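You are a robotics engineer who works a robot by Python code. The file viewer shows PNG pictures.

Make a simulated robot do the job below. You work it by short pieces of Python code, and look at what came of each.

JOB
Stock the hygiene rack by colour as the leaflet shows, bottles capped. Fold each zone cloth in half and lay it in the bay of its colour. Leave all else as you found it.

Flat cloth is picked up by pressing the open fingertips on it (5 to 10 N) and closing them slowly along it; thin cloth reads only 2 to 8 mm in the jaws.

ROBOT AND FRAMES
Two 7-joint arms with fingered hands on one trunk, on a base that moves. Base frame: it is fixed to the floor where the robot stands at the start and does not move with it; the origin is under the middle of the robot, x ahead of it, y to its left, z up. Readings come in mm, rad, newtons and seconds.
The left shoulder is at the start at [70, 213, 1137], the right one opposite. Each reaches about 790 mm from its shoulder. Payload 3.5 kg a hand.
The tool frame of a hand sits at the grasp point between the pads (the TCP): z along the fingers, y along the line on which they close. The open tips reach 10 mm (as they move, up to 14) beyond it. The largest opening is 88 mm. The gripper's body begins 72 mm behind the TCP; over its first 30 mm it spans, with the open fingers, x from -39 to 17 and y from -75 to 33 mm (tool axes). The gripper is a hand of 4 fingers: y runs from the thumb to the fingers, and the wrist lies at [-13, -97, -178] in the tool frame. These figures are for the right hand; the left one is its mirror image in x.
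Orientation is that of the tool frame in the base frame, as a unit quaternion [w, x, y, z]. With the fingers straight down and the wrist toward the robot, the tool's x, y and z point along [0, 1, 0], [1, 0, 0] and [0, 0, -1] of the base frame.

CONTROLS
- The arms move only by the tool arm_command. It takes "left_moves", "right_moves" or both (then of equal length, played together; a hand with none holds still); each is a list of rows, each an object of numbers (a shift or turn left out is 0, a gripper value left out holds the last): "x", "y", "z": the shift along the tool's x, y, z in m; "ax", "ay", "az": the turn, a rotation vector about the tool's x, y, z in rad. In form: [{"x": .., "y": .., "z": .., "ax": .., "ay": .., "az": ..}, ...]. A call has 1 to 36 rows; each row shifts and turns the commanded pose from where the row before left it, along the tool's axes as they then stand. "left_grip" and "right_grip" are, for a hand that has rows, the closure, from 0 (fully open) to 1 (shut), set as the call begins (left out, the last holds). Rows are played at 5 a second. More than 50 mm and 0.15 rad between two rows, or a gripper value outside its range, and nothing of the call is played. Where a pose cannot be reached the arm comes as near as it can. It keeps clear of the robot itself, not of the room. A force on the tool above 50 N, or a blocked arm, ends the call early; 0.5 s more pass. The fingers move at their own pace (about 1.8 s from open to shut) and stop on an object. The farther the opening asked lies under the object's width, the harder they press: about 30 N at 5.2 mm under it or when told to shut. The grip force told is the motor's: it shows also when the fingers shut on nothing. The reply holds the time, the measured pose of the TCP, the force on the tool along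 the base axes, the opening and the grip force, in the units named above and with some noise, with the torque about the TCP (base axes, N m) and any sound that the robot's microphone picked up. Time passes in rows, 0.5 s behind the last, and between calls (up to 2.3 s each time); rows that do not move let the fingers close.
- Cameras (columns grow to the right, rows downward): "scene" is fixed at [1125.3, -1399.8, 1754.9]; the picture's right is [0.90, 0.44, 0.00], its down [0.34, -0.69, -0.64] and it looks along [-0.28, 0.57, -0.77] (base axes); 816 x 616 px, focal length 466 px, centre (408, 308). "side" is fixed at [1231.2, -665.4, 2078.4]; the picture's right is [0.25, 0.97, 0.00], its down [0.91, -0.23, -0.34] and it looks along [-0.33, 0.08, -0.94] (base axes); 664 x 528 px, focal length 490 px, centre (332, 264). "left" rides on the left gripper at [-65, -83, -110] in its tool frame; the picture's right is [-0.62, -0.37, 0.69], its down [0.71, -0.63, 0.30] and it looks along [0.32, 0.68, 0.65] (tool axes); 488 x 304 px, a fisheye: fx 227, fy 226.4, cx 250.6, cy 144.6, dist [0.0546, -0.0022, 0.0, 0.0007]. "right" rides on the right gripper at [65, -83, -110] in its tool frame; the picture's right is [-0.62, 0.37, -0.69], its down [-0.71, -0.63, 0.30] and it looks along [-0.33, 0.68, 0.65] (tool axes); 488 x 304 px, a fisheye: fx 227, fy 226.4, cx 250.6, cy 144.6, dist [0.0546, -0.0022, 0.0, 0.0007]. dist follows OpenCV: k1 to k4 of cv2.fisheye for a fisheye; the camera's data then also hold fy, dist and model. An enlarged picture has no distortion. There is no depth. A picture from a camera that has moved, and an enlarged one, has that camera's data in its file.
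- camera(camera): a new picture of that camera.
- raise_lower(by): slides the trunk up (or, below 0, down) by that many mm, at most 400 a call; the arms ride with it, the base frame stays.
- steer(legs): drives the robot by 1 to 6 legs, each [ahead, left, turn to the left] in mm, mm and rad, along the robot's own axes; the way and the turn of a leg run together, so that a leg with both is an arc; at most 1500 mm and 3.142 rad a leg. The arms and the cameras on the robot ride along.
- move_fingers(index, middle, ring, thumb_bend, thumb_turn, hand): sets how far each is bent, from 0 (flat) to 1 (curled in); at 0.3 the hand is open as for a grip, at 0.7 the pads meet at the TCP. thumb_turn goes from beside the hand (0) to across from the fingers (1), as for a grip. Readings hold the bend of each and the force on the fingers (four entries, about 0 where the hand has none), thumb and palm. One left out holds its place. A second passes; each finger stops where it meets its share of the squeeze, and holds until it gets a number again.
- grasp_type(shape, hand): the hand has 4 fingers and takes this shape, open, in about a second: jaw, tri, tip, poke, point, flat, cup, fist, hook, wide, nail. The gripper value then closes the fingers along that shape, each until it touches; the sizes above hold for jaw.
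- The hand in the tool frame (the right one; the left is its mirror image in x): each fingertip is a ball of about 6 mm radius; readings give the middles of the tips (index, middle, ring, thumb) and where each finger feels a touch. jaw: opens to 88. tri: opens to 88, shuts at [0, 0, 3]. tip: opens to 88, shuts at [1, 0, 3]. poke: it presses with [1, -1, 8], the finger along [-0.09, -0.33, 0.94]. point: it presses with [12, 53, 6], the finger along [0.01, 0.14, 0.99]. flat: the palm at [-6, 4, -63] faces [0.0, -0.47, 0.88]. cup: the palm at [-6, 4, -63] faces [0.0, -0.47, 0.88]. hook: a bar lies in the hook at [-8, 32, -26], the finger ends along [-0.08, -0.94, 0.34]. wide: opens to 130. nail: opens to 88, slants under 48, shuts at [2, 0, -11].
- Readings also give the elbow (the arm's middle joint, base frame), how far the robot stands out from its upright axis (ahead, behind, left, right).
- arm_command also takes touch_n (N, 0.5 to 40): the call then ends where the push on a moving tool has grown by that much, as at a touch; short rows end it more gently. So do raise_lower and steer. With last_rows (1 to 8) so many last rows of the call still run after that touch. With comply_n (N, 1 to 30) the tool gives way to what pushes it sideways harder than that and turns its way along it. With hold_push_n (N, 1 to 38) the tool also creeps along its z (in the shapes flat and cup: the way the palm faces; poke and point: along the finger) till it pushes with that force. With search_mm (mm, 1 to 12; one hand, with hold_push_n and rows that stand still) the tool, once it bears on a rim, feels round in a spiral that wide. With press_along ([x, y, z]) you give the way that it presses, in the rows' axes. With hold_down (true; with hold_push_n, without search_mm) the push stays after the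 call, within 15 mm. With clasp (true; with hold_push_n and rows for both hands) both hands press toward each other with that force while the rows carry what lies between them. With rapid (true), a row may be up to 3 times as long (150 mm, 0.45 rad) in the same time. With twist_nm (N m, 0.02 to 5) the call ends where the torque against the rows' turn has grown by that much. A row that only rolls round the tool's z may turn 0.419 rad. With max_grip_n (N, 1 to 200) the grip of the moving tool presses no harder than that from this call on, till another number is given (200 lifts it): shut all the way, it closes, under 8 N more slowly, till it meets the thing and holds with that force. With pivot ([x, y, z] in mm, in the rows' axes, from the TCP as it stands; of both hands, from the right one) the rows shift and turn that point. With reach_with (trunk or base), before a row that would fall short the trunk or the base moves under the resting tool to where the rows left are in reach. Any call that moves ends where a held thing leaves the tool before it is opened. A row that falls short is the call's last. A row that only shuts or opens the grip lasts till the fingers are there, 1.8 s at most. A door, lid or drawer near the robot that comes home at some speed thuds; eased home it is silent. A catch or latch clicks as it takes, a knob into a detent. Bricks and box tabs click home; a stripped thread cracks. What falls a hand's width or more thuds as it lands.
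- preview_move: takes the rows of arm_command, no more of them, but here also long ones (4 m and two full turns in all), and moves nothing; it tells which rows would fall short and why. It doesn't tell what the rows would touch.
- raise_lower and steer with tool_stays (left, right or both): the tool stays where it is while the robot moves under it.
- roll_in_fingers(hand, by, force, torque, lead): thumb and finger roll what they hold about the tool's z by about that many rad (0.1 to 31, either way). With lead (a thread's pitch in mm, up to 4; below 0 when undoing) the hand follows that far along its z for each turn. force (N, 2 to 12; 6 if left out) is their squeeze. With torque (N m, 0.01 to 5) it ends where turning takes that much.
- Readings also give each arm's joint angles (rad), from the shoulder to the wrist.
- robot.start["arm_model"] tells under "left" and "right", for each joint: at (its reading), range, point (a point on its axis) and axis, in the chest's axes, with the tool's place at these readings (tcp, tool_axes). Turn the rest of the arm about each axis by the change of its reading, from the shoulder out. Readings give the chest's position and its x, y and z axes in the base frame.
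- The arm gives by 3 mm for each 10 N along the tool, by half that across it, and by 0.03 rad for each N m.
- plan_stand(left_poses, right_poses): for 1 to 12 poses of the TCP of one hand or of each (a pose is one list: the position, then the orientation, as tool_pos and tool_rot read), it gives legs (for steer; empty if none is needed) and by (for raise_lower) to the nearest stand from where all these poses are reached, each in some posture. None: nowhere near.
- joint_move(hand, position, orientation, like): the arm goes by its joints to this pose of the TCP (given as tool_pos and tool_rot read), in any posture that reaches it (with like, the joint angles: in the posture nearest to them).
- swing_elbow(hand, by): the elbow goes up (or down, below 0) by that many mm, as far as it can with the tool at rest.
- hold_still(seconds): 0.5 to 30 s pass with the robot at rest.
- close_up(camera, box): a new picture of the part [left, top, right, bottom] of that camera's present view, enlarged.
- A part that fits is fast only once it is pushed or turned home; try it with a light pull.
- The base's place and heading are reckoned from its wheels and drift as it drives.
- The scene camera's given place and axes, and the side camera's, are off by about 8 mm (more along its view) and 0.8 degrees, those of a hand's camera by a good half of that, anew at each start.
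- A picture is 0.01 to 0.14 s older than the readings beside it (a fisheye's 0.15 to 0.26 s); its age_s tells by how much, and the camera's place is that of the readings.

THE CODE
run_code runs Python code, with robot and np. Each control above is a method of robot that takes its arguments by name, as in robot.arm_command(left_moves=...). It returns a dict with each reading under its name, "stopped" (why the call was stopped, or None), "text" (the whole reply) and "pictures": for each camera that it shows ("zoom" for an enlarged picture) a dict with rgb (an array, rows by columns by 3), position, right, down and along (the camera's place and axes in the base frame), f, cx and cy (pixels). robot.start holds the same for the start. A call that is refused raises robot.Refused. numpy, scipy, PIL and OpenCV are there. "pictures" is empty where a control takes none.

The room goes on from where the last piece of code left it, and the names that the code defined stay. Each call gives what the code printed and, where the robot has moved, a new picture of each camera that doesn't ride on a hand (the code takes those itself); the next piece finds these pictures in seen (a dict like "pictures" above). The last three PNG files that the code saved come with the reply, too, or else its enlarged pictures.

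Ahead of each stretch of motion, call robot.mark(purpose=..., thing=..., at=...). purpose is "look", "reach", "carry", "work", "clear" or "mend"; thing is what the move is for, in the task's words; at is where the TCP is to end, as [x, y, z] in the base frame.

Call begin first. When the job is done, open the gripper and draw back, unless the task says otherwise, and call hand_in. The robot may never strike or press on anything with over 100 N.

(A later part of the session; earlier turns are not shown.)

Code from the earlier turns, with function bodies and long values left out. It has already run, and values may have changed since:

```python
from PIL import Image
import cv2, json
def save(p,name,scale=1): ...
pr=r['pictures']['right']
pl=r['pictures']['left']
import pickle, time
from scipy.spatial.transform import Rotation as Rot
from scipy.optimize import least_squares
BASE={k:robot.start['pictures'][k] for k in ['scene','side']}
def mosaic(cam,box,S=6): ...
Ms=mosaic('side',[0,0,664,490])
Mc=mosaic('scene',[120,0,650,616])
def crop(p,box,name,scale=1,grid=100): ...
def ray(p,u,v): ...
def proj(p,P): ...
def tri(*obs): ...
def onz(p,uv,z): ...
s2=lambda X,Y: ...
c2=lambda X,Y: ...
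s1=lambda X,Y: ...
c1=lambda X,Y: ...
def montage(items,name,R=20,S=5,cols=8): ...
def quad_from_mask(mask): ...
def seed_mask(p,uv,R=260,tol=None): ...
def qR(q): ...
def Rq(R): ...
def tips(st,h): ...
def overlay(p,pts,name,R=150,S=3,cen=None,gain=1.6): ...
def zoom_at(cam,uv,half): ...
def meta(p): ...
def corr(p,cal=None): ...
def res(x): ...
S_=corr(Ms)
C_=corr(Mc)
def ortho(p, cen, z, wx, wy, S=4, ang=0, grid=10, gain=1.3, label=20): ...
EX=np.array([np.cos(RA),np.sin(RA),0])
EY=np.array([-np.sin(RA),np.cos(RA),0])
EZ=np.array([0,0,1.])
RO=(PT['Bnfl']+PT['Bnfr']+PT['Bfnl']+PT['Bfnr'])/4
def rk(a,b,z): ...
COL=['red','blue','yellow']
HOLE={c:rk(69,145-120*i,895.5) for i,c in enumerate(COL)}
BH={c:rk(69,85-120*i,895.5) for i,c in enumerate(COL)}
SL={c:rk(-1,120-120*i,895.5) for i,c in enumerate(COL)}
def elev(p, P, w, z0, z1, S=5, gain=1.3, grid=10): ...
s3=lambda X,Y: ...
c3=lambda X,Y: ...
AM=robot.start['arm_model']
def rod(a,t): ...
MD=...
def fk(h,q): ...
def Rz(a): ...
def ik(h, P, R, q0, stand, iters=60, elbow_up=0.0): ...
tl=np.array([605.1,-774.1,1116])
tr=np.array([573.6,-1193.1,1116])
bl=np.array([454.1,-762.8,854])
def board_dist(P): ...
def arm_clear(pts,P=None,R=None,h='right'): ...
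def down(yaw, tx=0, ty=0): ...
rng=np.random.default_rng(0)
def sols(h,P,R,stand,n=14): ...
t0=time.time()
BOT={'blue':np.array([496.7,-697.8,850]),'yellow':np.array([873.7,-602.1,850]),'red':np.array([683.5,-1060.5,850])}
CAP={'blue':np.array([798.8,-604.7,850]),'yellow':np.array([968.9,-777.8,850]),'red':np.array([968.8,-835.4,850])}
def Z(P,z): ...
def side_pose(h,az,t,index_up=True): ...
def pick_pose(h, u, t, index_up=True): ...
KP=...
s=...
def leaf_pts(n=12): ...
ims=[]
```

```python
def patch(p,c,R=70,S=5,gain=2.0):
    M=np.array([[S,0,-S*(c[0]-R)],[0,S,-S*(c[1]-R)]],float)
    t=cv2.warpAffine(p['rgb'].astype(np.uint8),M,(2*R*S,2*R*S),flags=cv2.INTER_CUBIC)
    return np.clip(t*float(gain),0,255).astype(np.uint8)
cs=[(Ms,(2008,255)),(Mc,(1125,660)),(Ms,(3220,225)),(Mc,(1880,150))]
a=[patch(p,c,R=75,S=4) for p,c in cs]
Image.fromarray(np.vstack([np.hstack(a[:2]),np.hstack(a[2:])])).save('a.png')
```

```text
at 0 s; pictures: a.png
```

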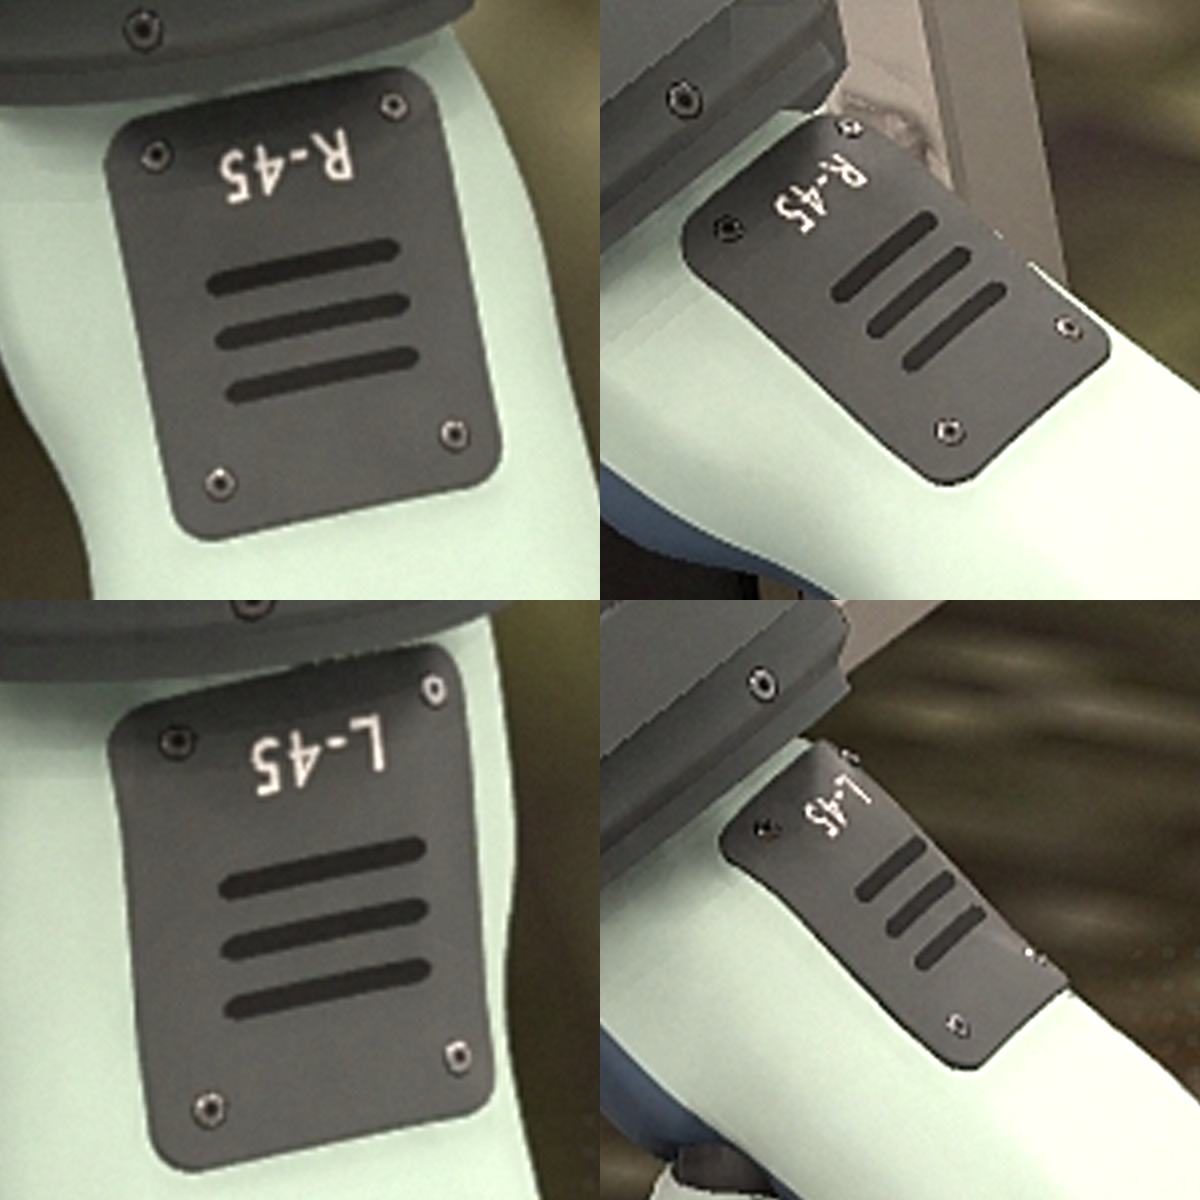

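```python
def pp(c,X,Y,R=75,S=4): return np.array([c[0]-R+X/S,c[1]-R+Y/S])
scr={'right':[((156,155),(128,229)),((393,104),(250,128)),((219,483),(349,430)),((454,434),(468,327))],
     'left':[((177,141),(166,229)),((434,89),(250,156)),((209,509),(358,425)),((459,456),(437,356))]}
def avg_state(n=1):
    return None
st0=robot.start
LM={}
for i,h in enumerate(('right','left')):
    L=[]
    for a,b in scr[h]:
        P,e=tri((S_,pp(cs[2*i][1],*a)),(C_,pp(cs[2*i+1][1],*b)))
        l=qR(st0[h+'_tool_rot']).T@(P-np.array(st0[h+'_tool_pos'])); L.append(l); print(h,P,l,np.round(e,2))
    LM[h]=np.array(L)
print(st0['left_tool_pos'],st0['left_tool_rot'],type(st0['left_tool_pos']))
print([m for m in dir(robot) if not m.startswith('_')])
for h,p in (('right',pr),('left',pl)):
    R=qR(st0[h+'_tool_rot']); print(h,R.T@(p['position']-st0[h+'_tool_pos']),np.round(R.T@np.array([p['right'],p['down'],p['along']]).T,4).tolist())
```

```text
right [ 345.6 -446.3 1148. ] [ -23.8  -24.8 -115.3] [0.2 0.2]
right [ 345.2 -421.6 1148. ] [   0.8  -25.2 -115.2] [0.3 0.3]
right [ 370.9 -446.2 1130.2] [-23.8   0.5 -97.4] [0.1 0.1]
right [ 370.7 -421.6 1130.2] [  0.7   0.3 -97.4] [0.1 0.1]
left [ 533.4  -41.2 1247.8] [   1.3  -26.3 -115.6] [0. 0.]
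left [ 533.6  -16.5 1247.9] [  26.   -26.2 -115.6] [0.1 0.1]
left [ 559.   -41.2 1230.1] [  1.3  -0.7 -97.8] [0.1 0.1]
left [ 558.7  -16.5 1229.5] [ 26.1  -1.1 -97.2] [0.1 0.1]
[559.9, -42.4, 1132.3] [0.0, 0.707, 0.707, 0.001] <class 'list'>
['Refused', 'start']
right [  65.5  -82.3 -109. ] [[-0.6185, -0.7151, -0.3259], [0.3691, -0.6304, 0.6829], [-0.6937, 0.3022, 0.6538]]
left [ -63.6  -81.3 -109. ] [[-0.6195, 0.715, 0.3243], [-0.3703, -0.6303, 0.6823], [0.6922, 0.3025, 0.6552]]
at 0 s; pictures: none, as the robot has not moved
```

```python
for i in range(4):
    r=robot.camera(camera='left'); print([k for k in r.keys()] if i==0 else '', r.get('left_tool_pos'), r.get('left_tool_rot'), r['pictures']['left']['position'], np.round(r['pictures']['left']['along'],4).tolist())
print(r['text'])
r=robot.preview_move(left_moves=[{'z':0.05}]); print(r)
```

```text
['stopped', 'text', 'taken', 'pictures'] None None [ 478.4 -106.2 1241.1] [0.6832, 0.3252, -0.6538]
 None None [ 478.4 -106.2 1241.1] [0.6832, 0.3252, -0.6538]
 None None [ 478.4 -106.2 1241.1] [0.6832, 0.3252, -0.6538]
 None None [ 478.4 -106.2 1241.1] [0.6832, 0.3252, -0.6538]
taken
{'stopped': None, 'text': 'every row is in reach\nleft fingertips at the last pose, as now bent (base frame): [[609.0, -45.0, 1081.0], [610.0, -31.0, 1080.0], [610.0, -17.0, 1083.0], [510.0, -40.0, 1082.0]]', 'every row is in reach': '', 'left fingertips at the last pose, as now bent (base frame)': [[609.0, -45.0, 1081.0], [610.0, -31.0, 1080.0], [610.0, -17.0, 1083.0], [510.0, -40.0, 1082.0]], 'pictures': {}}
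at 0 s; pictures: scene, side
```

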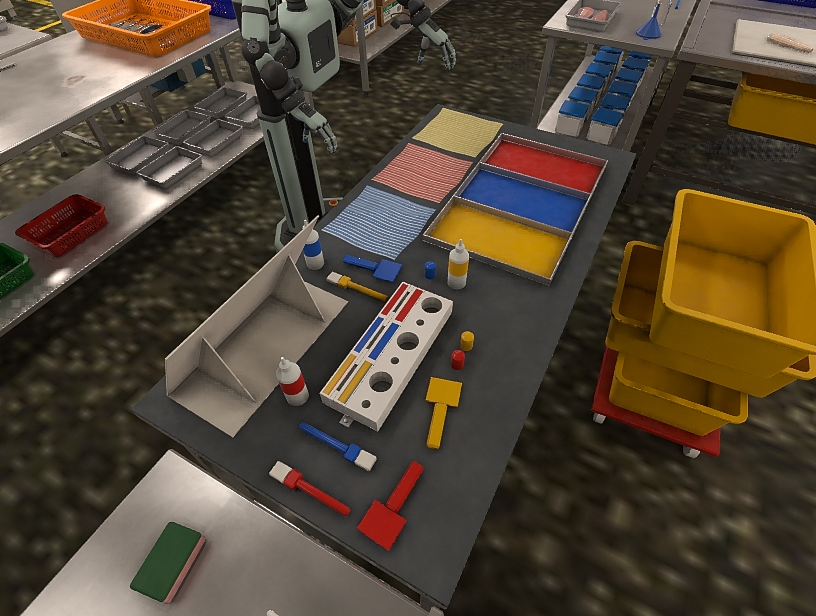

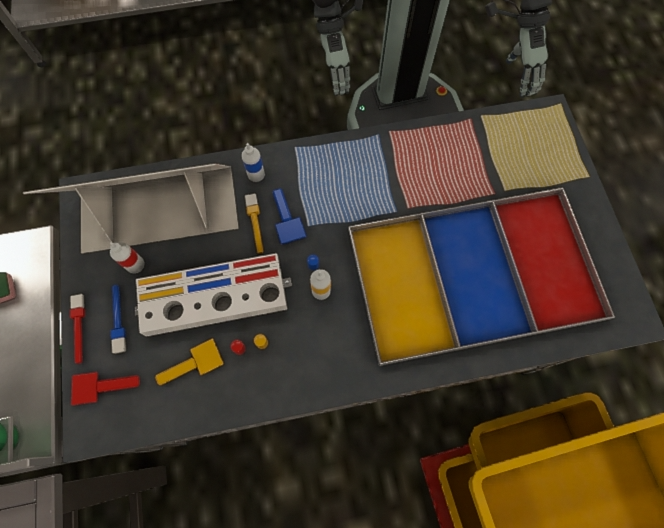

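```python
LOG=[]; ST_=dict(robot.start)
def upd(r,show=True):
    global ST_
    ST_={**ST_,**{k:v for k,v in r.items() if k!='pictures'}}; LOG.append({k:v for k,v in r.items() if k!='pictures'})
    if show:
        print('t',r.get('time'),'stopped:',r.get('stopped'))
        for h in ('left','right'):
            print(' ',h[0],r.get(h+'_tool_pos'),'F',r.get(h+'_ft_force'),'gap',r.get(h+'_finger_gap'),'grip',r.get(h+'_grip_force'),'ff',r.get(h+'_finger forces'),'q',r.get(h+'_joint angles'))
        extra=[k for k in r if k not in robot.start]
        if extra: print('  extra',{k:r[k] for k in extra})
    return r
robot.mark(purpose='reach',thing='blue bottle',at=[497,-698,945])
r=upd(robot.raise_lower(by=130))
r=upd(robot.steer(legs=[[130,-650,-0.055]])); print(r['text'])
p=robot.camera(camera='right')['pictures']['right']; save(p,'a.png',2)
```

```text
t 2.1 stopped: None
  l [561.4, -42.4, 1259.8] F [-0.1, 0.4, 0.0] gap 87.3 grip 0.0 ff [0.1, 0.0, 0.0, 0.0, 0.0, 0.1] q [2.377, -0.119, 1.147, 1.15, 1.225, -0.323, -0.281]
  r [371.6, -422.5, 1161.2] F [-0.4, 0.0, 0.3] gap 87.4 grip 0.0 ff [0.0, 0.0, 0.0, 0.0, 0.0, 0.0] q [2.878, 0.115, -1.042, 2.231, -0.721, -0.201, -0.681]
t 6.4 stopped: None
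  l [660.8, -725.6, 1263.0] F [0.4, 0.4, -1.0] gap 87.3 grip 0.1 ff [0.0, 0.1, 0.1, 0.1, 0.1, 0.0] q [2.379, -0.115, 1.147, 1.154, 1.225, -0.323, -0.279]
  r [448.1, -1093.5, 1162.8] F [0.5, -0.3, 0.9] gap 87.4 grip 0.1 ff [0.0, 0.0, 0.1, 0.0, 0.0, 0.0] q [2.88, 0.115, -1.042, 2.231, -0.721, -0.201, -0.681]
time: 6.4
left_tool_pos: [660.8, -725.6, 1263.0]
left_tool_rot: [0.0, 0.729, 0.685, -0.001]
left_ft_force: [0.4, 0.4, -1.0]
left_ft_torque: [-0.02, -0.02, 0.01]
left_finger_gap: 87.3
left_grip_force: 0.1
left_shape: jaw
left_bend: [0.3, 0.3, 0.3, 0.3, 0.97]
left_finger forces: [0.0, 0.1, 0.1, 0.1, 0.1, 0.0]
left_fingertips: [[-5.0, 49.5, 1.7], [9.2, 50.0, 3.2], [22.7, 50.3, 0.2], [0.1, -49.9, 0.5]]
left_joint angles: [2.379, -0.115, 1.147, 1.154, 1.225, -0.323, -0.279]
left_elbow: [386.4, -516.0, 1468.8]
right_tool_pos: [448.1, -1093.5, 1162.8]
right_tool_rot: [0.0, 0.729, 0.685, 0.0]
right_ft_force: [0.5, -0.3, 0.9]
right_ft_torque: [-0.03, 0.01, 0.0]
right_finger_gap: 87.4
right_grip_force: 0.1
right_shape: jaw
right_bend: [0.3, 0.3, 0.3, 0.3, 0.97]
right_finger forces: [0.0, 0.0, 0.1, 0.0, 0.0, 0.0]
right_fingertips: [[5.1, 48.4, 2.3], [-9.1, 50.5, 2.6], [-22.9, 50.0, 0.1], [0.0, -49.8, 0.6]]
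right_joint angles: [2.88, 0.115, -1.042, 2.231, -0.721, -0.201, -0.681]
right_elbow: [246.9, -930.2, 1542.2]
trunk travel left (down, up): [-830.0, 10.0]
robot x, y, heading: [104.9, -649.5, -0.061]
stands out: [625.0, 265.0, 271.0, 484.0]
chest position: [106.9, -650.0, 1267.6]
chest axes: [[0.998, -0.0628, -0.0022], [0.0628, 0.998, 0.0002], [0.0022, -0.0003, 1.0]]
at 6 s; pictures: scene, side, a.png
```

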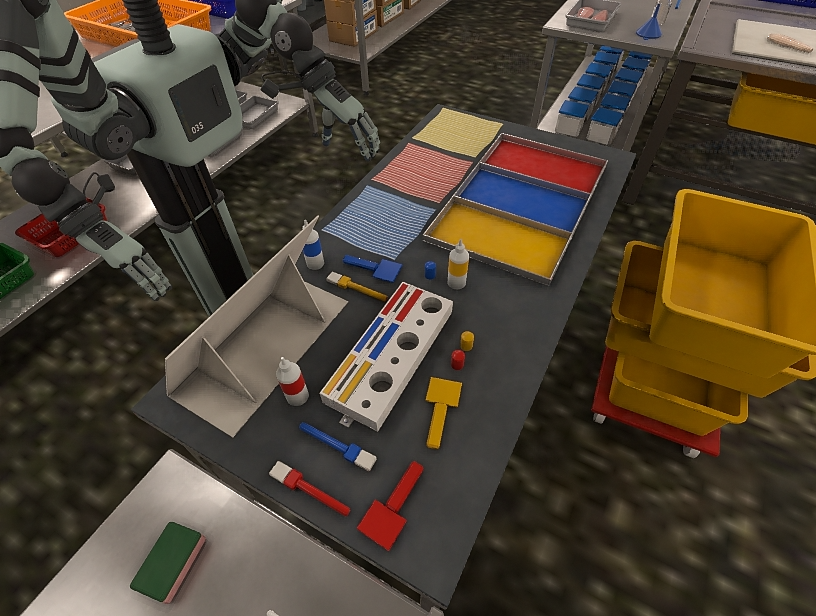

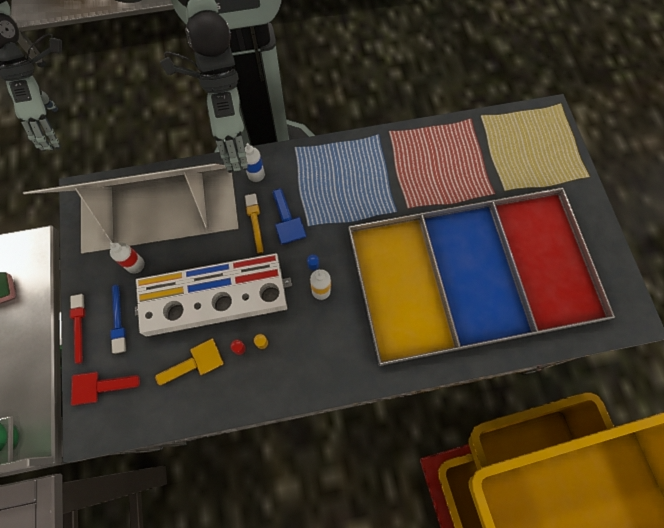

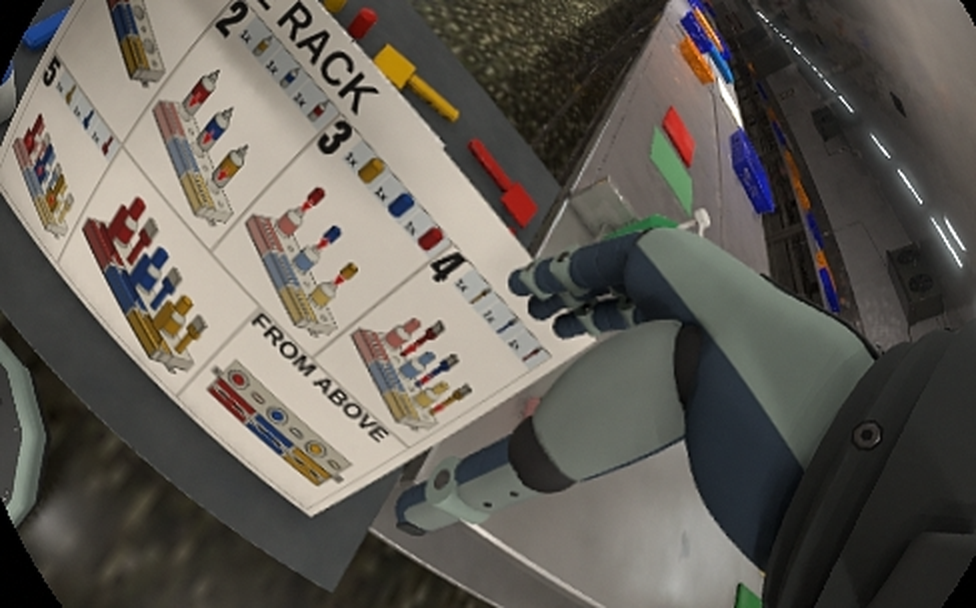

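```python
def leaflet_view(z,S=3):
    u=(tr-tl)/np.linalg.norm(tr-tl); v=bl-tl; lv=np.linalg.norm(v); v=v/lv
    a=np.arange(int(430*S))/S-5; b=np.arange(int(315*S))/S-5
    P=tl+b[:,None,None]*v+a[None,:,None]*u
    uv=proj(z,P.reshape(-1,3)).reshape(len(b),len(a),2).astype(np.float32)
    im=cv2.remap(z['rgb'].astype(np.uint8),uv[...,0],uv[...,1],cv2.INTER_CUBIC)
    m=(uv[...,0]>1)&(uv[...,0]<z['rgb'].shape[1]-2)&(uv[...,1]>1)&(uv[...,1]<z['rgb'].shape[0]-2)
    return im,m
out=None
for box in ([0,0,290,270],[0,0,110,110],[60,0,170,110],[110,50,220,160],[165,115,280,230],[90,140,210,260],[20,80,130,190]):
    z=robot.close_up(camera='right',box=box)['pictures']['zoom']; z['cam']='right'
    im,m=leaflet_view(corr(z))
    if out is None: out=im
    else: out[m]=im[m]
Image.fromarray(out).save('a.png')
```

```text
at 6 s; pictures: a.png
```

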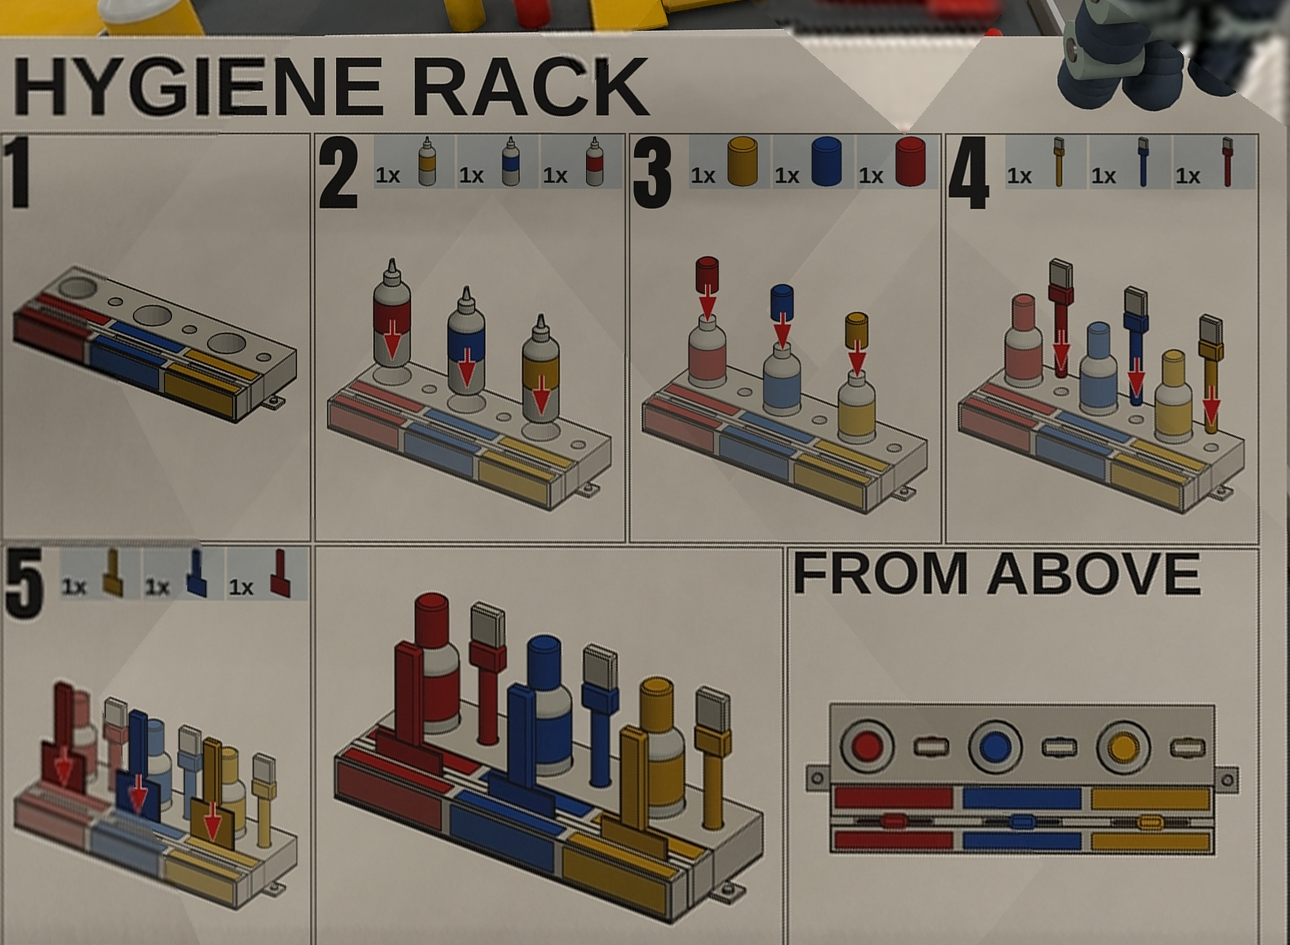

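```python
sl_=[((217,284),(243,291)),((389,249),(327,222)),((227,338),(278,327)),((398,304),(361,257)),((237,392),(313,361)),((408,357),(396,292))]
L=[]
for a,b in sl_:
    P,e=tri((S_,pp(cs[0][1],*a)),(C_,pp(cs[1][1],*b))); L.append(qR(st0['right_tool_rot']).T@(P-np.array(st0['right_tool_pos'])))
L=np.array(L); print(L)
PC_raw=L.mean(0); pv=(L[4]+L[5]-L[0]-L[1]); pv[0]=0; pv/=np.linalg.norm(pv); pu=np.array([1.,0,0]); pn=np.cross(pu,pv); 
if pn[1]<0: pn=-pn
PCen={'right':PC_raw+np.array([-1.1,-0.6,-0.1])}; PCen['left']=PCen['right']*np.array([-1,1,1]); print(PCen,pv,pn)
def rect(p,O,U,V,hu,hv,S=5):
    a=np.arange(-hv*S,hv*S+1)/S; b=np.arange(-hu*S,hu*S+1)/S
    P=O+a[:,None,None]*V+b[None,:,None]*U
    uv=proj(p,P.reshape(-1,3)).reshape(len(a),len(b),2).astype(np.float32)
    return cv2.remap(p['rgb'].astype(np.uint8),uv[...,0],uv[...,1],cv2.INTER_CUBIC)
R0=qR(st0['right_tool_rot']); P0r=np.array(st0['right_tool_pos'])
TEMPL=cv2.cvtColor(rect(S_,P0r+R0@PC_raw,R0@pu,R0@pv,10,8),cv2.COLOR_RGB2GRAY)
# odometry -> world
OD=np.array([0.,0.,0.,0.]); ODC=np.array([500.,-850.,0.])   # dx,dy,dz,dtheta about ODC
def o2w(P,R=None):
    B=Rz(OD[3]); Pw=B@(np.array(P,float)-ODC)+ODC+OD[:3]
    return Pw if R is None else (Pw,B@R)
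def w2o(P,R=None):
    B=Rz(OD[3]); Po=B.T@(np.array(P,float)-ODC-OD[:3])+ODC
    return Po if R is None else (Po,B.T@R)
CAMT={'left':[],'right':[]}
def note_cam(h,st,p):
    R=qR(st[h+'_tool_rot']); A=np.array([p['right'],p['down'],p['along']]).T
    CAMT[h].append((R.T@(p['position']-np.array(st[h+'_tool_pos'])),R.T@A))
note_cam('right',st0,pr); note_cam('left',st0,pl); note_cam('right',ST_,p); note_cam('left',ST_,robot.camera(camera='left')['pictures']['left'])
for h in CAMT: print(h,[c[0] for c in CAMT[h]])
def pose_o(h): return np.array(ST_[h+'_tool_pos'],float),qR(ST_[h+'_tool_rot'])
def pose(h): return o2w(*pose_o(h))
BC={c:corr({**BASE[c],'cam':c}) for c in ('scene','side')}
def look(cam,P,half_mm=None):
    b=BC[cam]; uv=proj(b,P); H,W=b['rgb'].shape[:2]
    hx=W//12 if half_mm is None else max(W//12,int(half_mm*b['f']/((P-b['position'])@b['along'])*W/H))
    if not(0<=uv[0]<W and 0<=uv[1]<H): return None
    return corr(zoom_at(cam,uv,hx))
def plate_obs(h,cam,rng_=22):
    P,R=pose(h); O=P+R@PCen[h]; n=R@pn; v=BC[cam]['position']-O
    c=n@v/np.linalg.norm(v)
    if c<0.3: return None
    z=look(cam,O)
    if z is None: return None
    im=cv2.cvtColor(rect(z,O,R@pu,R@pv,10+rng_,8+rng_),cv2.COLOR_RGB2GRAY)
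    m=cv2.matchTemplate(im,TEMPL,cv2.TM_CCOEFF_NORMED); _,mx,_,(j,i)=cv2.minMaxLoc(m)
    Q=O+R@pu*(j/5-rng_)+R@pv*(i/5-rng_)
    return dict(z=z,uv=proj(z,Q),score=mx,cos=c,im=im,O=O)
PLOG=[]
def locate(hs=('left','right'),fit=True,rng_=22,heading=True):
    global OD
    obs=[]
    for h in hs:
        oo=[(c,plate_obs(h,c,rng_)) for c in ('side','scene')]; oo=[(c,o) for c,o in oo if o]
        print(h,[(c,round(o['score'],2),round(o['cos'],2)) for c,o in oo],end=' ')
        oo=[(c,o) for c,o in oo if o['score']>0.6]
        if len(oo)==2:
            Pm,e=tri(*[(o['z'],o['uv']) for c,o in oo]); print('seen-expected',Pm-oo[0][1]['O'],'gap',round(e[0],2),end='')
        elif len(oo)==1:
            o=oo[0][1]; print('one view, level shift',onz(o['z'],o['uv'],o['O'][2])-o['O'],end='')
        print()
        Po,Ro=pose_o(h)
        obs+=[(meta(o['z']),o['uv'],Po+Ro@PCen[h]) for c,o in oo]
    PLOG.append(obs)
    if fit and obs:
        od0=OD.copy()
        def f(x):
            B=Rz(x[3]/1000); r=[]
            for z,uv,Q in obs: r+=list(proj(z,B@(Q-ODC)+ODC+x[:3])-uv)
            return r+[(x[2]-od0[2])/1.0,(x[3]-od0[3]*1000)/(20 if heading else 0.01),(x[0]-od0[0])/30,(x[1]-od0[1])/30]
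        s=least_squares(f,OD*np.array([1,1,1,1000])); OD=s.x/np.array([1,1,1,1000]); print('OD',s.x,'res px',s.fun[:-4])
locate()
```

```text
[[ -20.5  -13.3 -109. ]
 [  -2.4  -14.2 -108.1]
 [ -20.4   -9.5 -105.7]
 [  -2.5  -10.3 -104.9]
 [ -20.4   -5.5 -102.5]
 [  -2.4   -6.5 -101.6]]
{'right': array([ -12.5,  -10.5, -105.4]), 'left': array([  12.5,  -10.5, -105.4])} [0.  0.8 0.6] [-0.   0.6 -0.8]
left [array([ -63.6,  -81.3, -109. ]), array([ -64. ,  -82.7, -108.3])]
right [array([  65.5,  -82.3, -109. ]), array([  66.8,  -84.1, -109.3])]
left [('side', 0.97, np.float64(1.0)), ('scene', 0.93, np.float64(0.69))] seen-expected [ 7.8 -0.6  0.7] gap 0.09
right [('side', 0.96, np.float64(0.91)), ('scene', 0.94, np.float64(0.93))] seen-expected [10.2  0.   1.4] gap 0.3
OD [ 8.4 -0.3  0.6  3. ] res px [ 2.9  0.5  1.6 -0.7  0.5  0.4 -3.7  1.6]
at 6 s; pictures: 127_zoom.png, 128_zoom.png, 129_zoom.png
```

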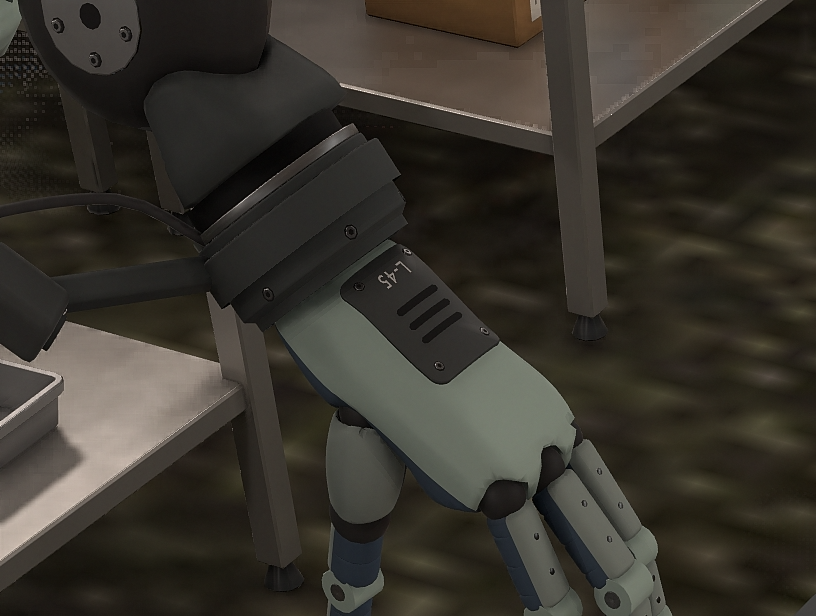

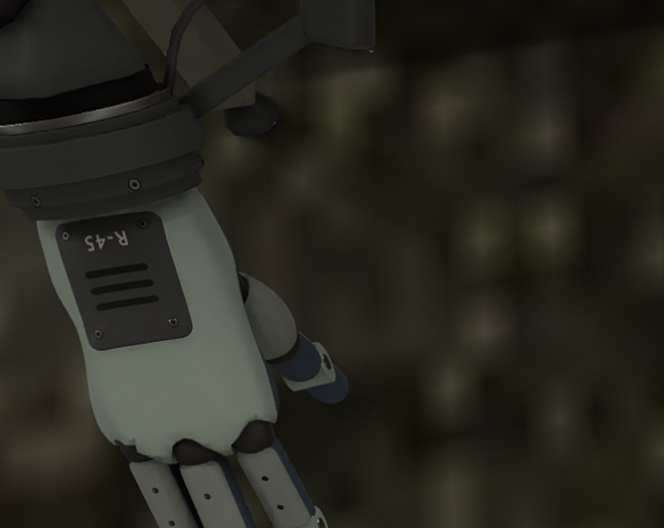

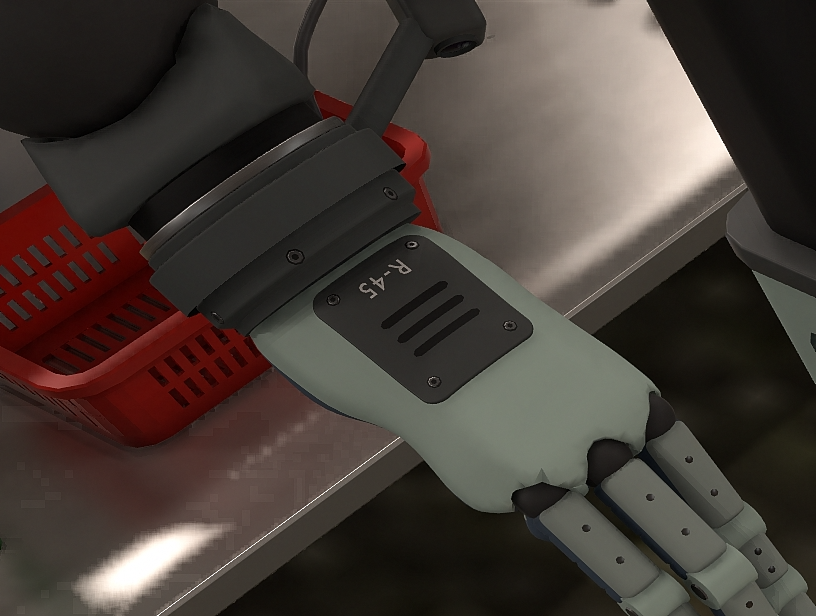

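```python
HP={}; PO={}
def mount(h):
    ts=[c[0]*np.array([1 if hh==h else -1,1,1]) for hh in CAMT for c in CAMT[hh]]
    Mx=np.diag([-1.,1,1])
    Rs=[c[1] for c in CAMT[h]]
    U,_,Vt=np.linalg.svd(np.mean(Rs,0))
    own=np.mean([c[0] for c in CAMT[h]],0); n=len(CAMT[h])
    return (own*n+np.mean(ts,0)*2)/(n+2),U@Vt
def sync(hs=('left','right'),note=True):
    for h in hs:
        p=robot.camera(camera=h)['pictures'][h]; p['cam']=h; HP[h]=p
        if note: note_cam(h,ST_,p)
        t,Rm=mount(h); A=np.array([p['right'],p['down'],p['along']]).T; U,_,Vt=np.linalg.svd(A); R=U@Vt@Rm.T
        PO[h]=(p['position']-R@t,R)
def pose_o(h): return PO[h]
sync(note=False)
def path(P0,R0,wps,w=2.0,wmax=0.135):
    T=[0];Ps=[np.array(P0,float)];Qs=[Rot.from_matrix(R0)]
    for wp in wps:
        P,R=wp[0],wp[1]; v=wp[2] if len(wp)>2 else 45
        q=Qs[-1] if R is None else Rot.from_matrix(R)
        dt=max(np.linalg.norm(P-Ps[-1])/v,(Qs[-1].inv()*q).magnitude()/wmax,1e-3)
        T.append(T[-1]+dt);Ps.append(np.array(P,float));Qs.append(q)
    n=int(np.ceil(T[-1]+w-1e-6)); T=np.array(T)*(n-w)/T[-1]
    from scipy.spatial.transform import Slerp
    sl=Slerp(T,Rot.concatenate(Qs)); Ps=np.array(Ps); out=[]
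    for k in range(1,n+1):
        tt=np.clip(np.linspace(k-w,k,21),0,T[-1])
        out.append((np.array([np.interp(tt,T,Ps[:,i]).mean() for i in range(3)]),sl(tt).mean().as_matrix()))
    return out
def to_rows(P0,R0,ps):
    rows=[]
    for P,R in ps:
        d=R0.T@(P-P0)/1000; a=Rot.from_matrix(R0.T@R).as_rotvec()
        rows.append(dict(x=float(d[0]),y=float(d[1]),z=float(d[2]),ax=float(a[0]),ay=float(a[1]),az=float(a[2]))); P0,R0=P,R
    return rows
def hand_spheres(h,g,ring_open=True):
    S=[]
    for x,gg in ((5,g),(-9,g),(-23,88 if ring_open else g)):
        S+=[((x,gg/2+6,2 if x>-20 else 0),6.5),((x,max(gg/2+8,14+gg*0.43),-14),8),((x*1.1,26+gg*0.28,-36),9),((x*1.2,26+gg*0.1,-55),9),((x*1.25,22,-70),11)]
    S+=[((0,-g/2-6,2),6.5),((0,-(g*0.43+11),-17),9),((0,-(22+g*0.22),-38),12),((-2,-38,-62),17),((-11,-2,-88),27),((-11,-35,-105),28),((-12,-55,-124),37),((65,-86,-114),25),((35,-72,-125),12),((-12.6,-96.8,-177.8),38)]
    c=np.array([s[0] for s in S],float); c[:,0]*=1 if h=='right' else -1
    return c,np.array([s[1] for s in S],float)
OBST={}  # name -> list of (xy, radius, z0, z1)
def bottle_ob(P,z0,cap=False): return [(P[:2],24,z0,z0+106),(P[:2],17,z0,z0+116),(P[:2],14.5 if cap else 11,z0,z0+(161 if cap else 134)),(P[:2],4,z0,z0+156)]
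for c in COL: OBST['bottle '+c]=bottle_ob(BOT[c],850); OBST['cap '+c]=[(CAP[c][:2],14.5,850,892)]
def env_dist(X,skip=()):
    d={'board':board_dist(X),'table':X[:,2]-850}
    q=np.stack([abs((X-RO)@EX-39)-70,abs((X-RO)@EY)-180,X[:,2]-895.5],1); d['rack']=np.linalg.norm(np.maximum(q,0),axis=1)+np.minimum(q.max(1),0)
    for nm,g in (('gusL',np.array([570.6,-855.6,1057])),('gusR',np.array([551.7,-1107.4,1058]))):
        e=g+np.array([55,-4,-203]); t=np.clip((X-g)@(e-g)/((e-g)@(e-g)),0,1); d[nm]=np.linalg.norm(X-g-t[:,None]*(e-g),axis=1)-2
    for nm,L in OBST.items():
        d[nm]=np.min([np.linalg.norm(np.maximum(np.stack([np.linalg.norm(X[:,:2]-xy,axis=1)-r,X[:,2]-z1],1),0),axis=1) for xy,r,z0,z1 in L],0)
    return {k:v for k,v in d.items() if k not in skip}
def stand_now():
    c=o2w(ST_['chest position']); return (c[0],c[1],ST_['robot x, y, heading'][2]+OD[3],c[2])
def check(h,ps,g=88,skip=(),q0=None,stand=None,ring_open=True,verbose=True,held=None):
    q=np.array(ST_[h+'_joint angles'] if q0 is None else q0); stand=stand_now() if stand is None else stand
    c,r=hand_spheres(h,g,ring_open)
    if held is not None: c=np.vstack([c,held[0]]); r=np.concatenate([r,held[1]])
    worst={}; emax=0; am=1e9; lim=9
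    for i,(P,R) in enumerate(ps):
        q,e,pts=ik(h,P,R,q,stand); emax=max(emax,e); am=min(am,arm_clear(pts)); lim=min(lim,np.min(np.abs(q[:,None]-MD[h]['rng'])))
        for k,v in env_dist(P+c@R.T,skip).items():
            m=(v-r).min()
            if m<worst.get(k,(1e9,))[0]: worst[k]=(round(m),i)
    if verbose: print(h,len(ps),'rows; ik err %.1f arm-stand %.0f lim %.2f'%(emax,am,lim),{k:v for k,v in worst.items() if v[0]<40},'q end',np.round(q,2).tolist())
    return q,emax,am,worst
def plan(h,wps,**k): return path(*pose(h),wps,**k)
def mk(left=None,right=None,align='start'):
    a={}
    for h,ps in (('left',left),('right',right)):
        if ps is not None: a[h+'_moves']=to_rows(*pose(h),ps)
    n=max(len(v) for v in a.values())
    for k in a:
        pad=[{'x':0.0}]*(n-len(a[k])); a[k]=a[k]+pad if align=='start' else pad+a[k]
    return a
def prev(left=None,right=None,align='start'):
    r=robot.preview_move(**mk(left,right,align)); print('preview:',r['text'].split('fingertips at')[0][:700]); return r
def go(left=None,right=None,align='start',lg=None,rg=None,show=True,**kw):
    a=mk(left,right,align)
    if lg is not None: a['left_grip']=float(lg)
    if rg is not None: a['right_grip']=float(rg)
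    r=upd(robot.arm_command(**a,**kw),show); sync()
    for h,ps in (('left',left),('right',right)):
        if ps is not None and show:
            P,R=pose(h); print('  ',h,'at',P,'off',P-ps[-1][0],'turn off %.2f deg'%np.degrees(Rot.from_matrix(R.T@ps[-1][1]).magnitude()),'elbow',o2w(ST_[h+'_elbow']))
    return r
cl=lambda gap: float(np.clip(1-gap/88,0,1))
def mark(purpose,thing,P): robot.mark(purpose=purpose,thing=thing,at=[round(float(x),1) for x in w2o(P)])
locate()
SG={'left':-1,'right':1}
def grip_at(h,Q,R,l=(-2,0,2)): return np.array(Q,float)-R@(np.array(l,float)*np.array([SG[h],1,1]))
Rg=down(-20,ty=-20); Pg=grip_at('left',Z(BOT['blue'],942),Rg)
ps=plan('left',[(Pg+[0,15,130],Rg),(Pg+[0,0,80],Rg,30)])
check('left',ps+path(*ps[-1],[(Pg,Rg,20)]),g=76); prev(left=ps+path(*ps[-1],[(Pg,Rg,20)]))
Image.fromarray(np.zeros((8,8,3),np.uint8)).save('a.png')
```

```text
left [('side', 0.97, np.float64(1.0)), ('scene', 0.92, np.float64(0.68))] seen-expected [ 0.1 -1.2  0.5] gap 0.06
right [('side', 0.98, np.float64(0.91)), ('scene', 0.94, np.float64(0.93))] seen-expected [ 2.1 -0.8  0.7] gap 0.31
OD [ 9.  -1.2  0.8  6.3] res px [ 2.7  0.4  1.2 -0.3  0.2  0.6 -3.2  0.9]
left 16 rows; ik err 0.1 arm-stand 136 lim 0.19 {'bottle blue': (11, 15)} q end [1.64, 0.39, 1.02, 2.16, 0.55, 0.78, -0.33]
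preview: every row is in reach
left
at 6 s; pictures: scene, side, a.png
```

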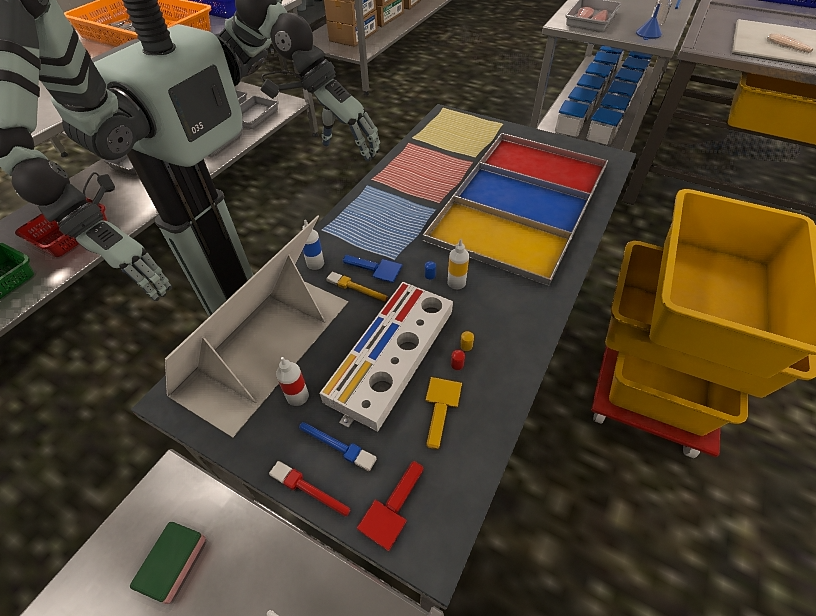

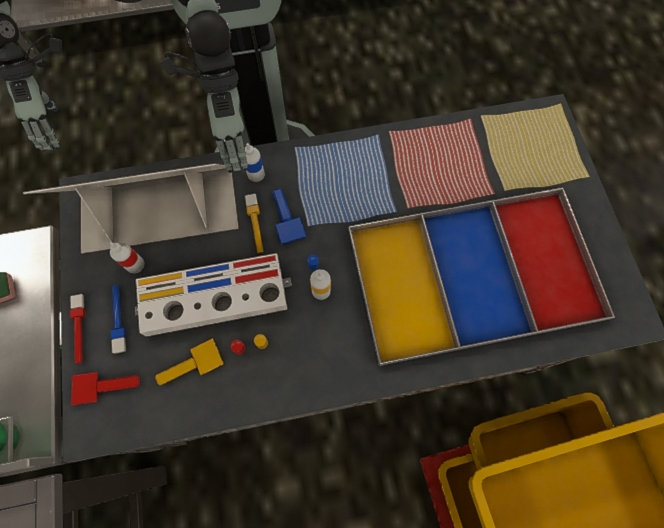

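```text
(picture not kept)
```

```python
mark('reach','blue bottle',Pg)
upd(robot.grasp_type(shape='tri',hand='left'),False); sync(['left'])
ps=plan('left',[(Pg+[0,15,140],Rg),(Pg+[0,0,90],Rg,35),(Pg+[0,0,35],Rg,25)])
go(left=ps,lg=cl(76)); print(ST_['left_fingertips'])
locate(['left'],fit=False)
def views(P,name='a.png',half=None,pts=None,cams=('scene','side'),gain=1.3,hand=None):
    out={}; ims=[]
    for c in cams:
        z=look(c,np.array(P,float),half)
        if z is None: continue
        out[c]=z; im=np.clip(z['rgb']*gain,0,255).astype(np.uint8)
        if pts is not None:
            for q in np.atleast_2d(proj(z,np.array(pts))): cv2.circle(im,(int(round(q[0])),int(round(q[1]))),3,(0,255,0),1)
        ims.append(cv2.copyMakeBorder(im,0,616-im.shape[0],0,0,cv2.BORDER_CONSTANT))
    Image.fromarray(np.hstack(ims)).save(name); return out
def wtips(h):
    P,R=pose(h); return P+np.array(ST_[h+'_fingertips'])@R.T
views(Z(BOT['blue'],980),pts=wtips('left')); save(HP['left'],'b.png',2)
```

```text
t 10.9 stopped: None
  l [487.9, -694.8, 977.9] F [0.8, -0.2, 0.3] gap 75.7 grip 0.1 ff [0.1, 0.0, 0.0, 0.0, 0.0, 0.1] q [1.756, 0.401, 1.065, 2.251, 0.675, 0.738, -0.168]
  r [447.9, -1095.2, 1161.4] F [-0.4, -0.3, 0.5] gap 87.4 grip 0.0 ff [0.0, 0.1, 0.0, 0.0, 0.0, 0.0] q [2.878, 0.119, -1.044, 2.229, -0.721, -0.202, -0.681]
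  extra {"left joints allow a turn about the tool's z of": [3.316, -3.84]}
   left at [ 495.  -695.8  979.4] off [-1.3  3.1 -0.1] turn off 0.32 deg elbow [ 480.  -369.6 1302.9]
[[-6.4, 43.6, 3.2], [7.9, 43.9, 3.6], [21.0, -6.5, -46.7], [0.4, -45.1, 2.1]]
left [('side', 0.97, np.float64(0.99)), ('scene', 0.95, np.float64(0.76))] seen-expected [-0.6 -1.8 -0.5] gap 0.13
at 11 s; pictures: scene, side, a.png, b.png
```

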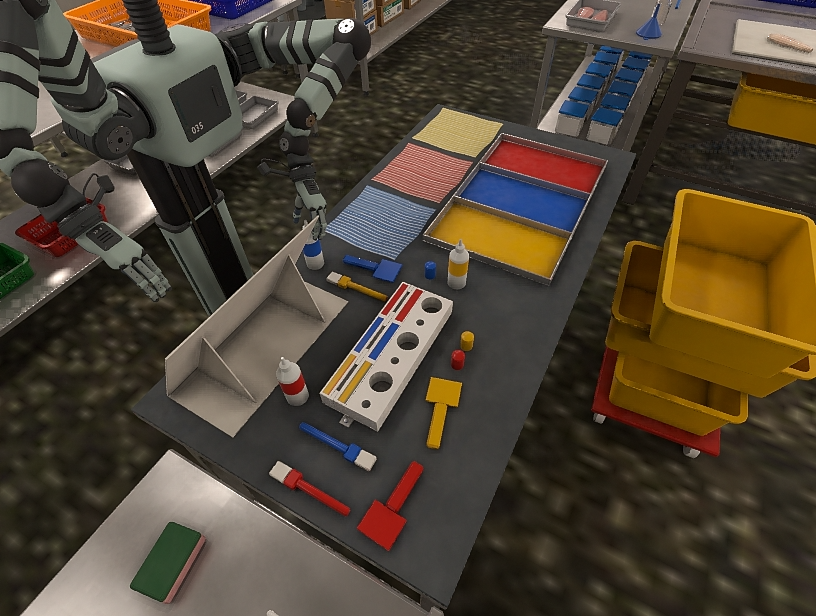

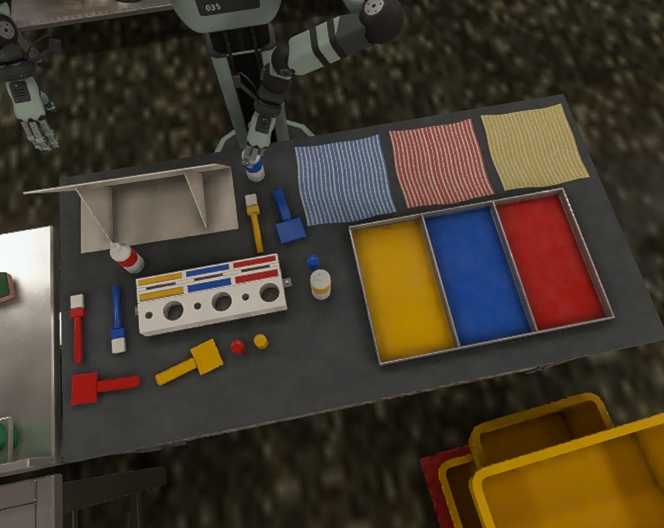

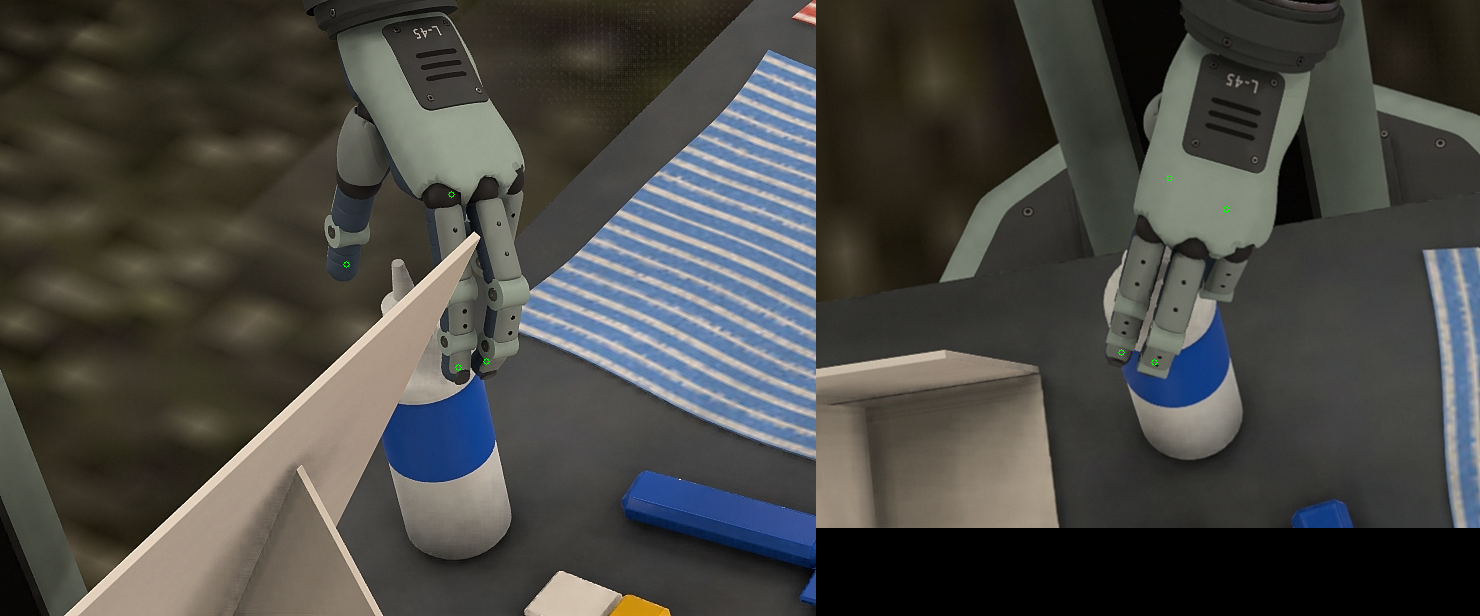

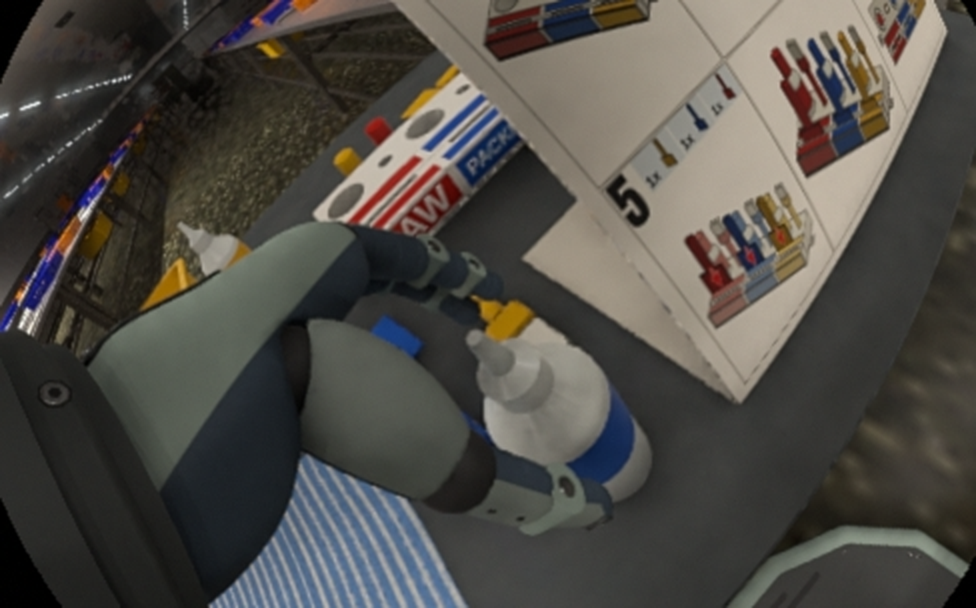

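```python
locate(['left'],heading=False)
go(left=plan('left',[(Pg,Rg,18)],w=1.5))
def grip(h,c,n=1,**kw):
    r=upd(robot.arm_command(**{h+'_moves':[{'x':0.0}]*n,h+'_grip':float(c)},**kw)); sync([h]); print('  tips',ST_[h+'_fingertips']); return r
grip('left',1,max_grip_n=25)
views(Z(BOT['blue'],940),pts=wtips('left')); save(HP['left'],'b.png',2)
```

```text
left [('side', 0.97, np.float64(0.99)), ('scene', 0.95, np.float64(0.76))] seen-expected [-0.6 -1.8 -0.5] gap 0.13
OD [ 8.6 -3.1  0.4  6.3] res px [-0.   0.3 -0.2 -0.4]
t 12.2 stopped: None
  l [488.2, -697.0, 944.4] F [0.1, 0.5, 0.2] gap 75.7 grip 0.1 ff [0.0, 0.0, 0.0, 0.0, 0.0, 0.0] q [1.653, 0.408, 1.028, 2.185, 0.564, 0.775, -0.318]
  r [447.8, -1095.4, 1161.6] F [0.1, -0.2, 0.3] gap 87.4 grip 0.0 ff [0.1, 0.1, 0.0, 0.1, 0.0, 0.0] q [2.883, 0.113, -1.045, 2.225, -0.721, -0.211, -0.675]
  extra {"left joints allow a turn about the tool's z of": [3.316, 0.0]}
   left at [ 495.1 -700.7  944.7] off [-1.2 -1.8  0.1] turn off 0.41 deg elbow [ 478.8 -369.7 1273.4]
t 14.3 stopped: None
  l [488.4, -697.2, 944.6] F [0.4, -1.2, 0.5] gap 35.2 grip 25.2 ff [12.1, 12.5, 0.0, 0.0, 24.4, 0.0] q [1.653, 0.408, 1.028, 2.185, 0.564, 0.775, -0.318]
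  r [448.0, -1095.4, 1161.4] F [0.5, -0.2, -0.5] gap 87.4 grip 0.0 ff [0.0, 0.1, 0.0, 0.0, 0.0, 0.0] q [2.883, 0.113, -1.044, 2.225, -0.721, -0.211, -0.675]
  extra {'left_mean force': [0.14, -0.15, 0.32], 'left_touch': [[-5.8, 22.9, 3.2], [7.8, 24.6, 3.6], None, [0.5, -22.4, 2.9]], 'right_mean force': [0.05, -0.02, -0.15], "left joints allow a turn about the tool's z of": [3.316, 0.0]}
  tips [[-7.2, 24.6, 2.1], [7.6, 26.9, 3.1], [21.9, -6.0, -50.2], [0.3, -26.0, 3.4]]
at 14 s; pictures: scene, side, a.png, b.png
```

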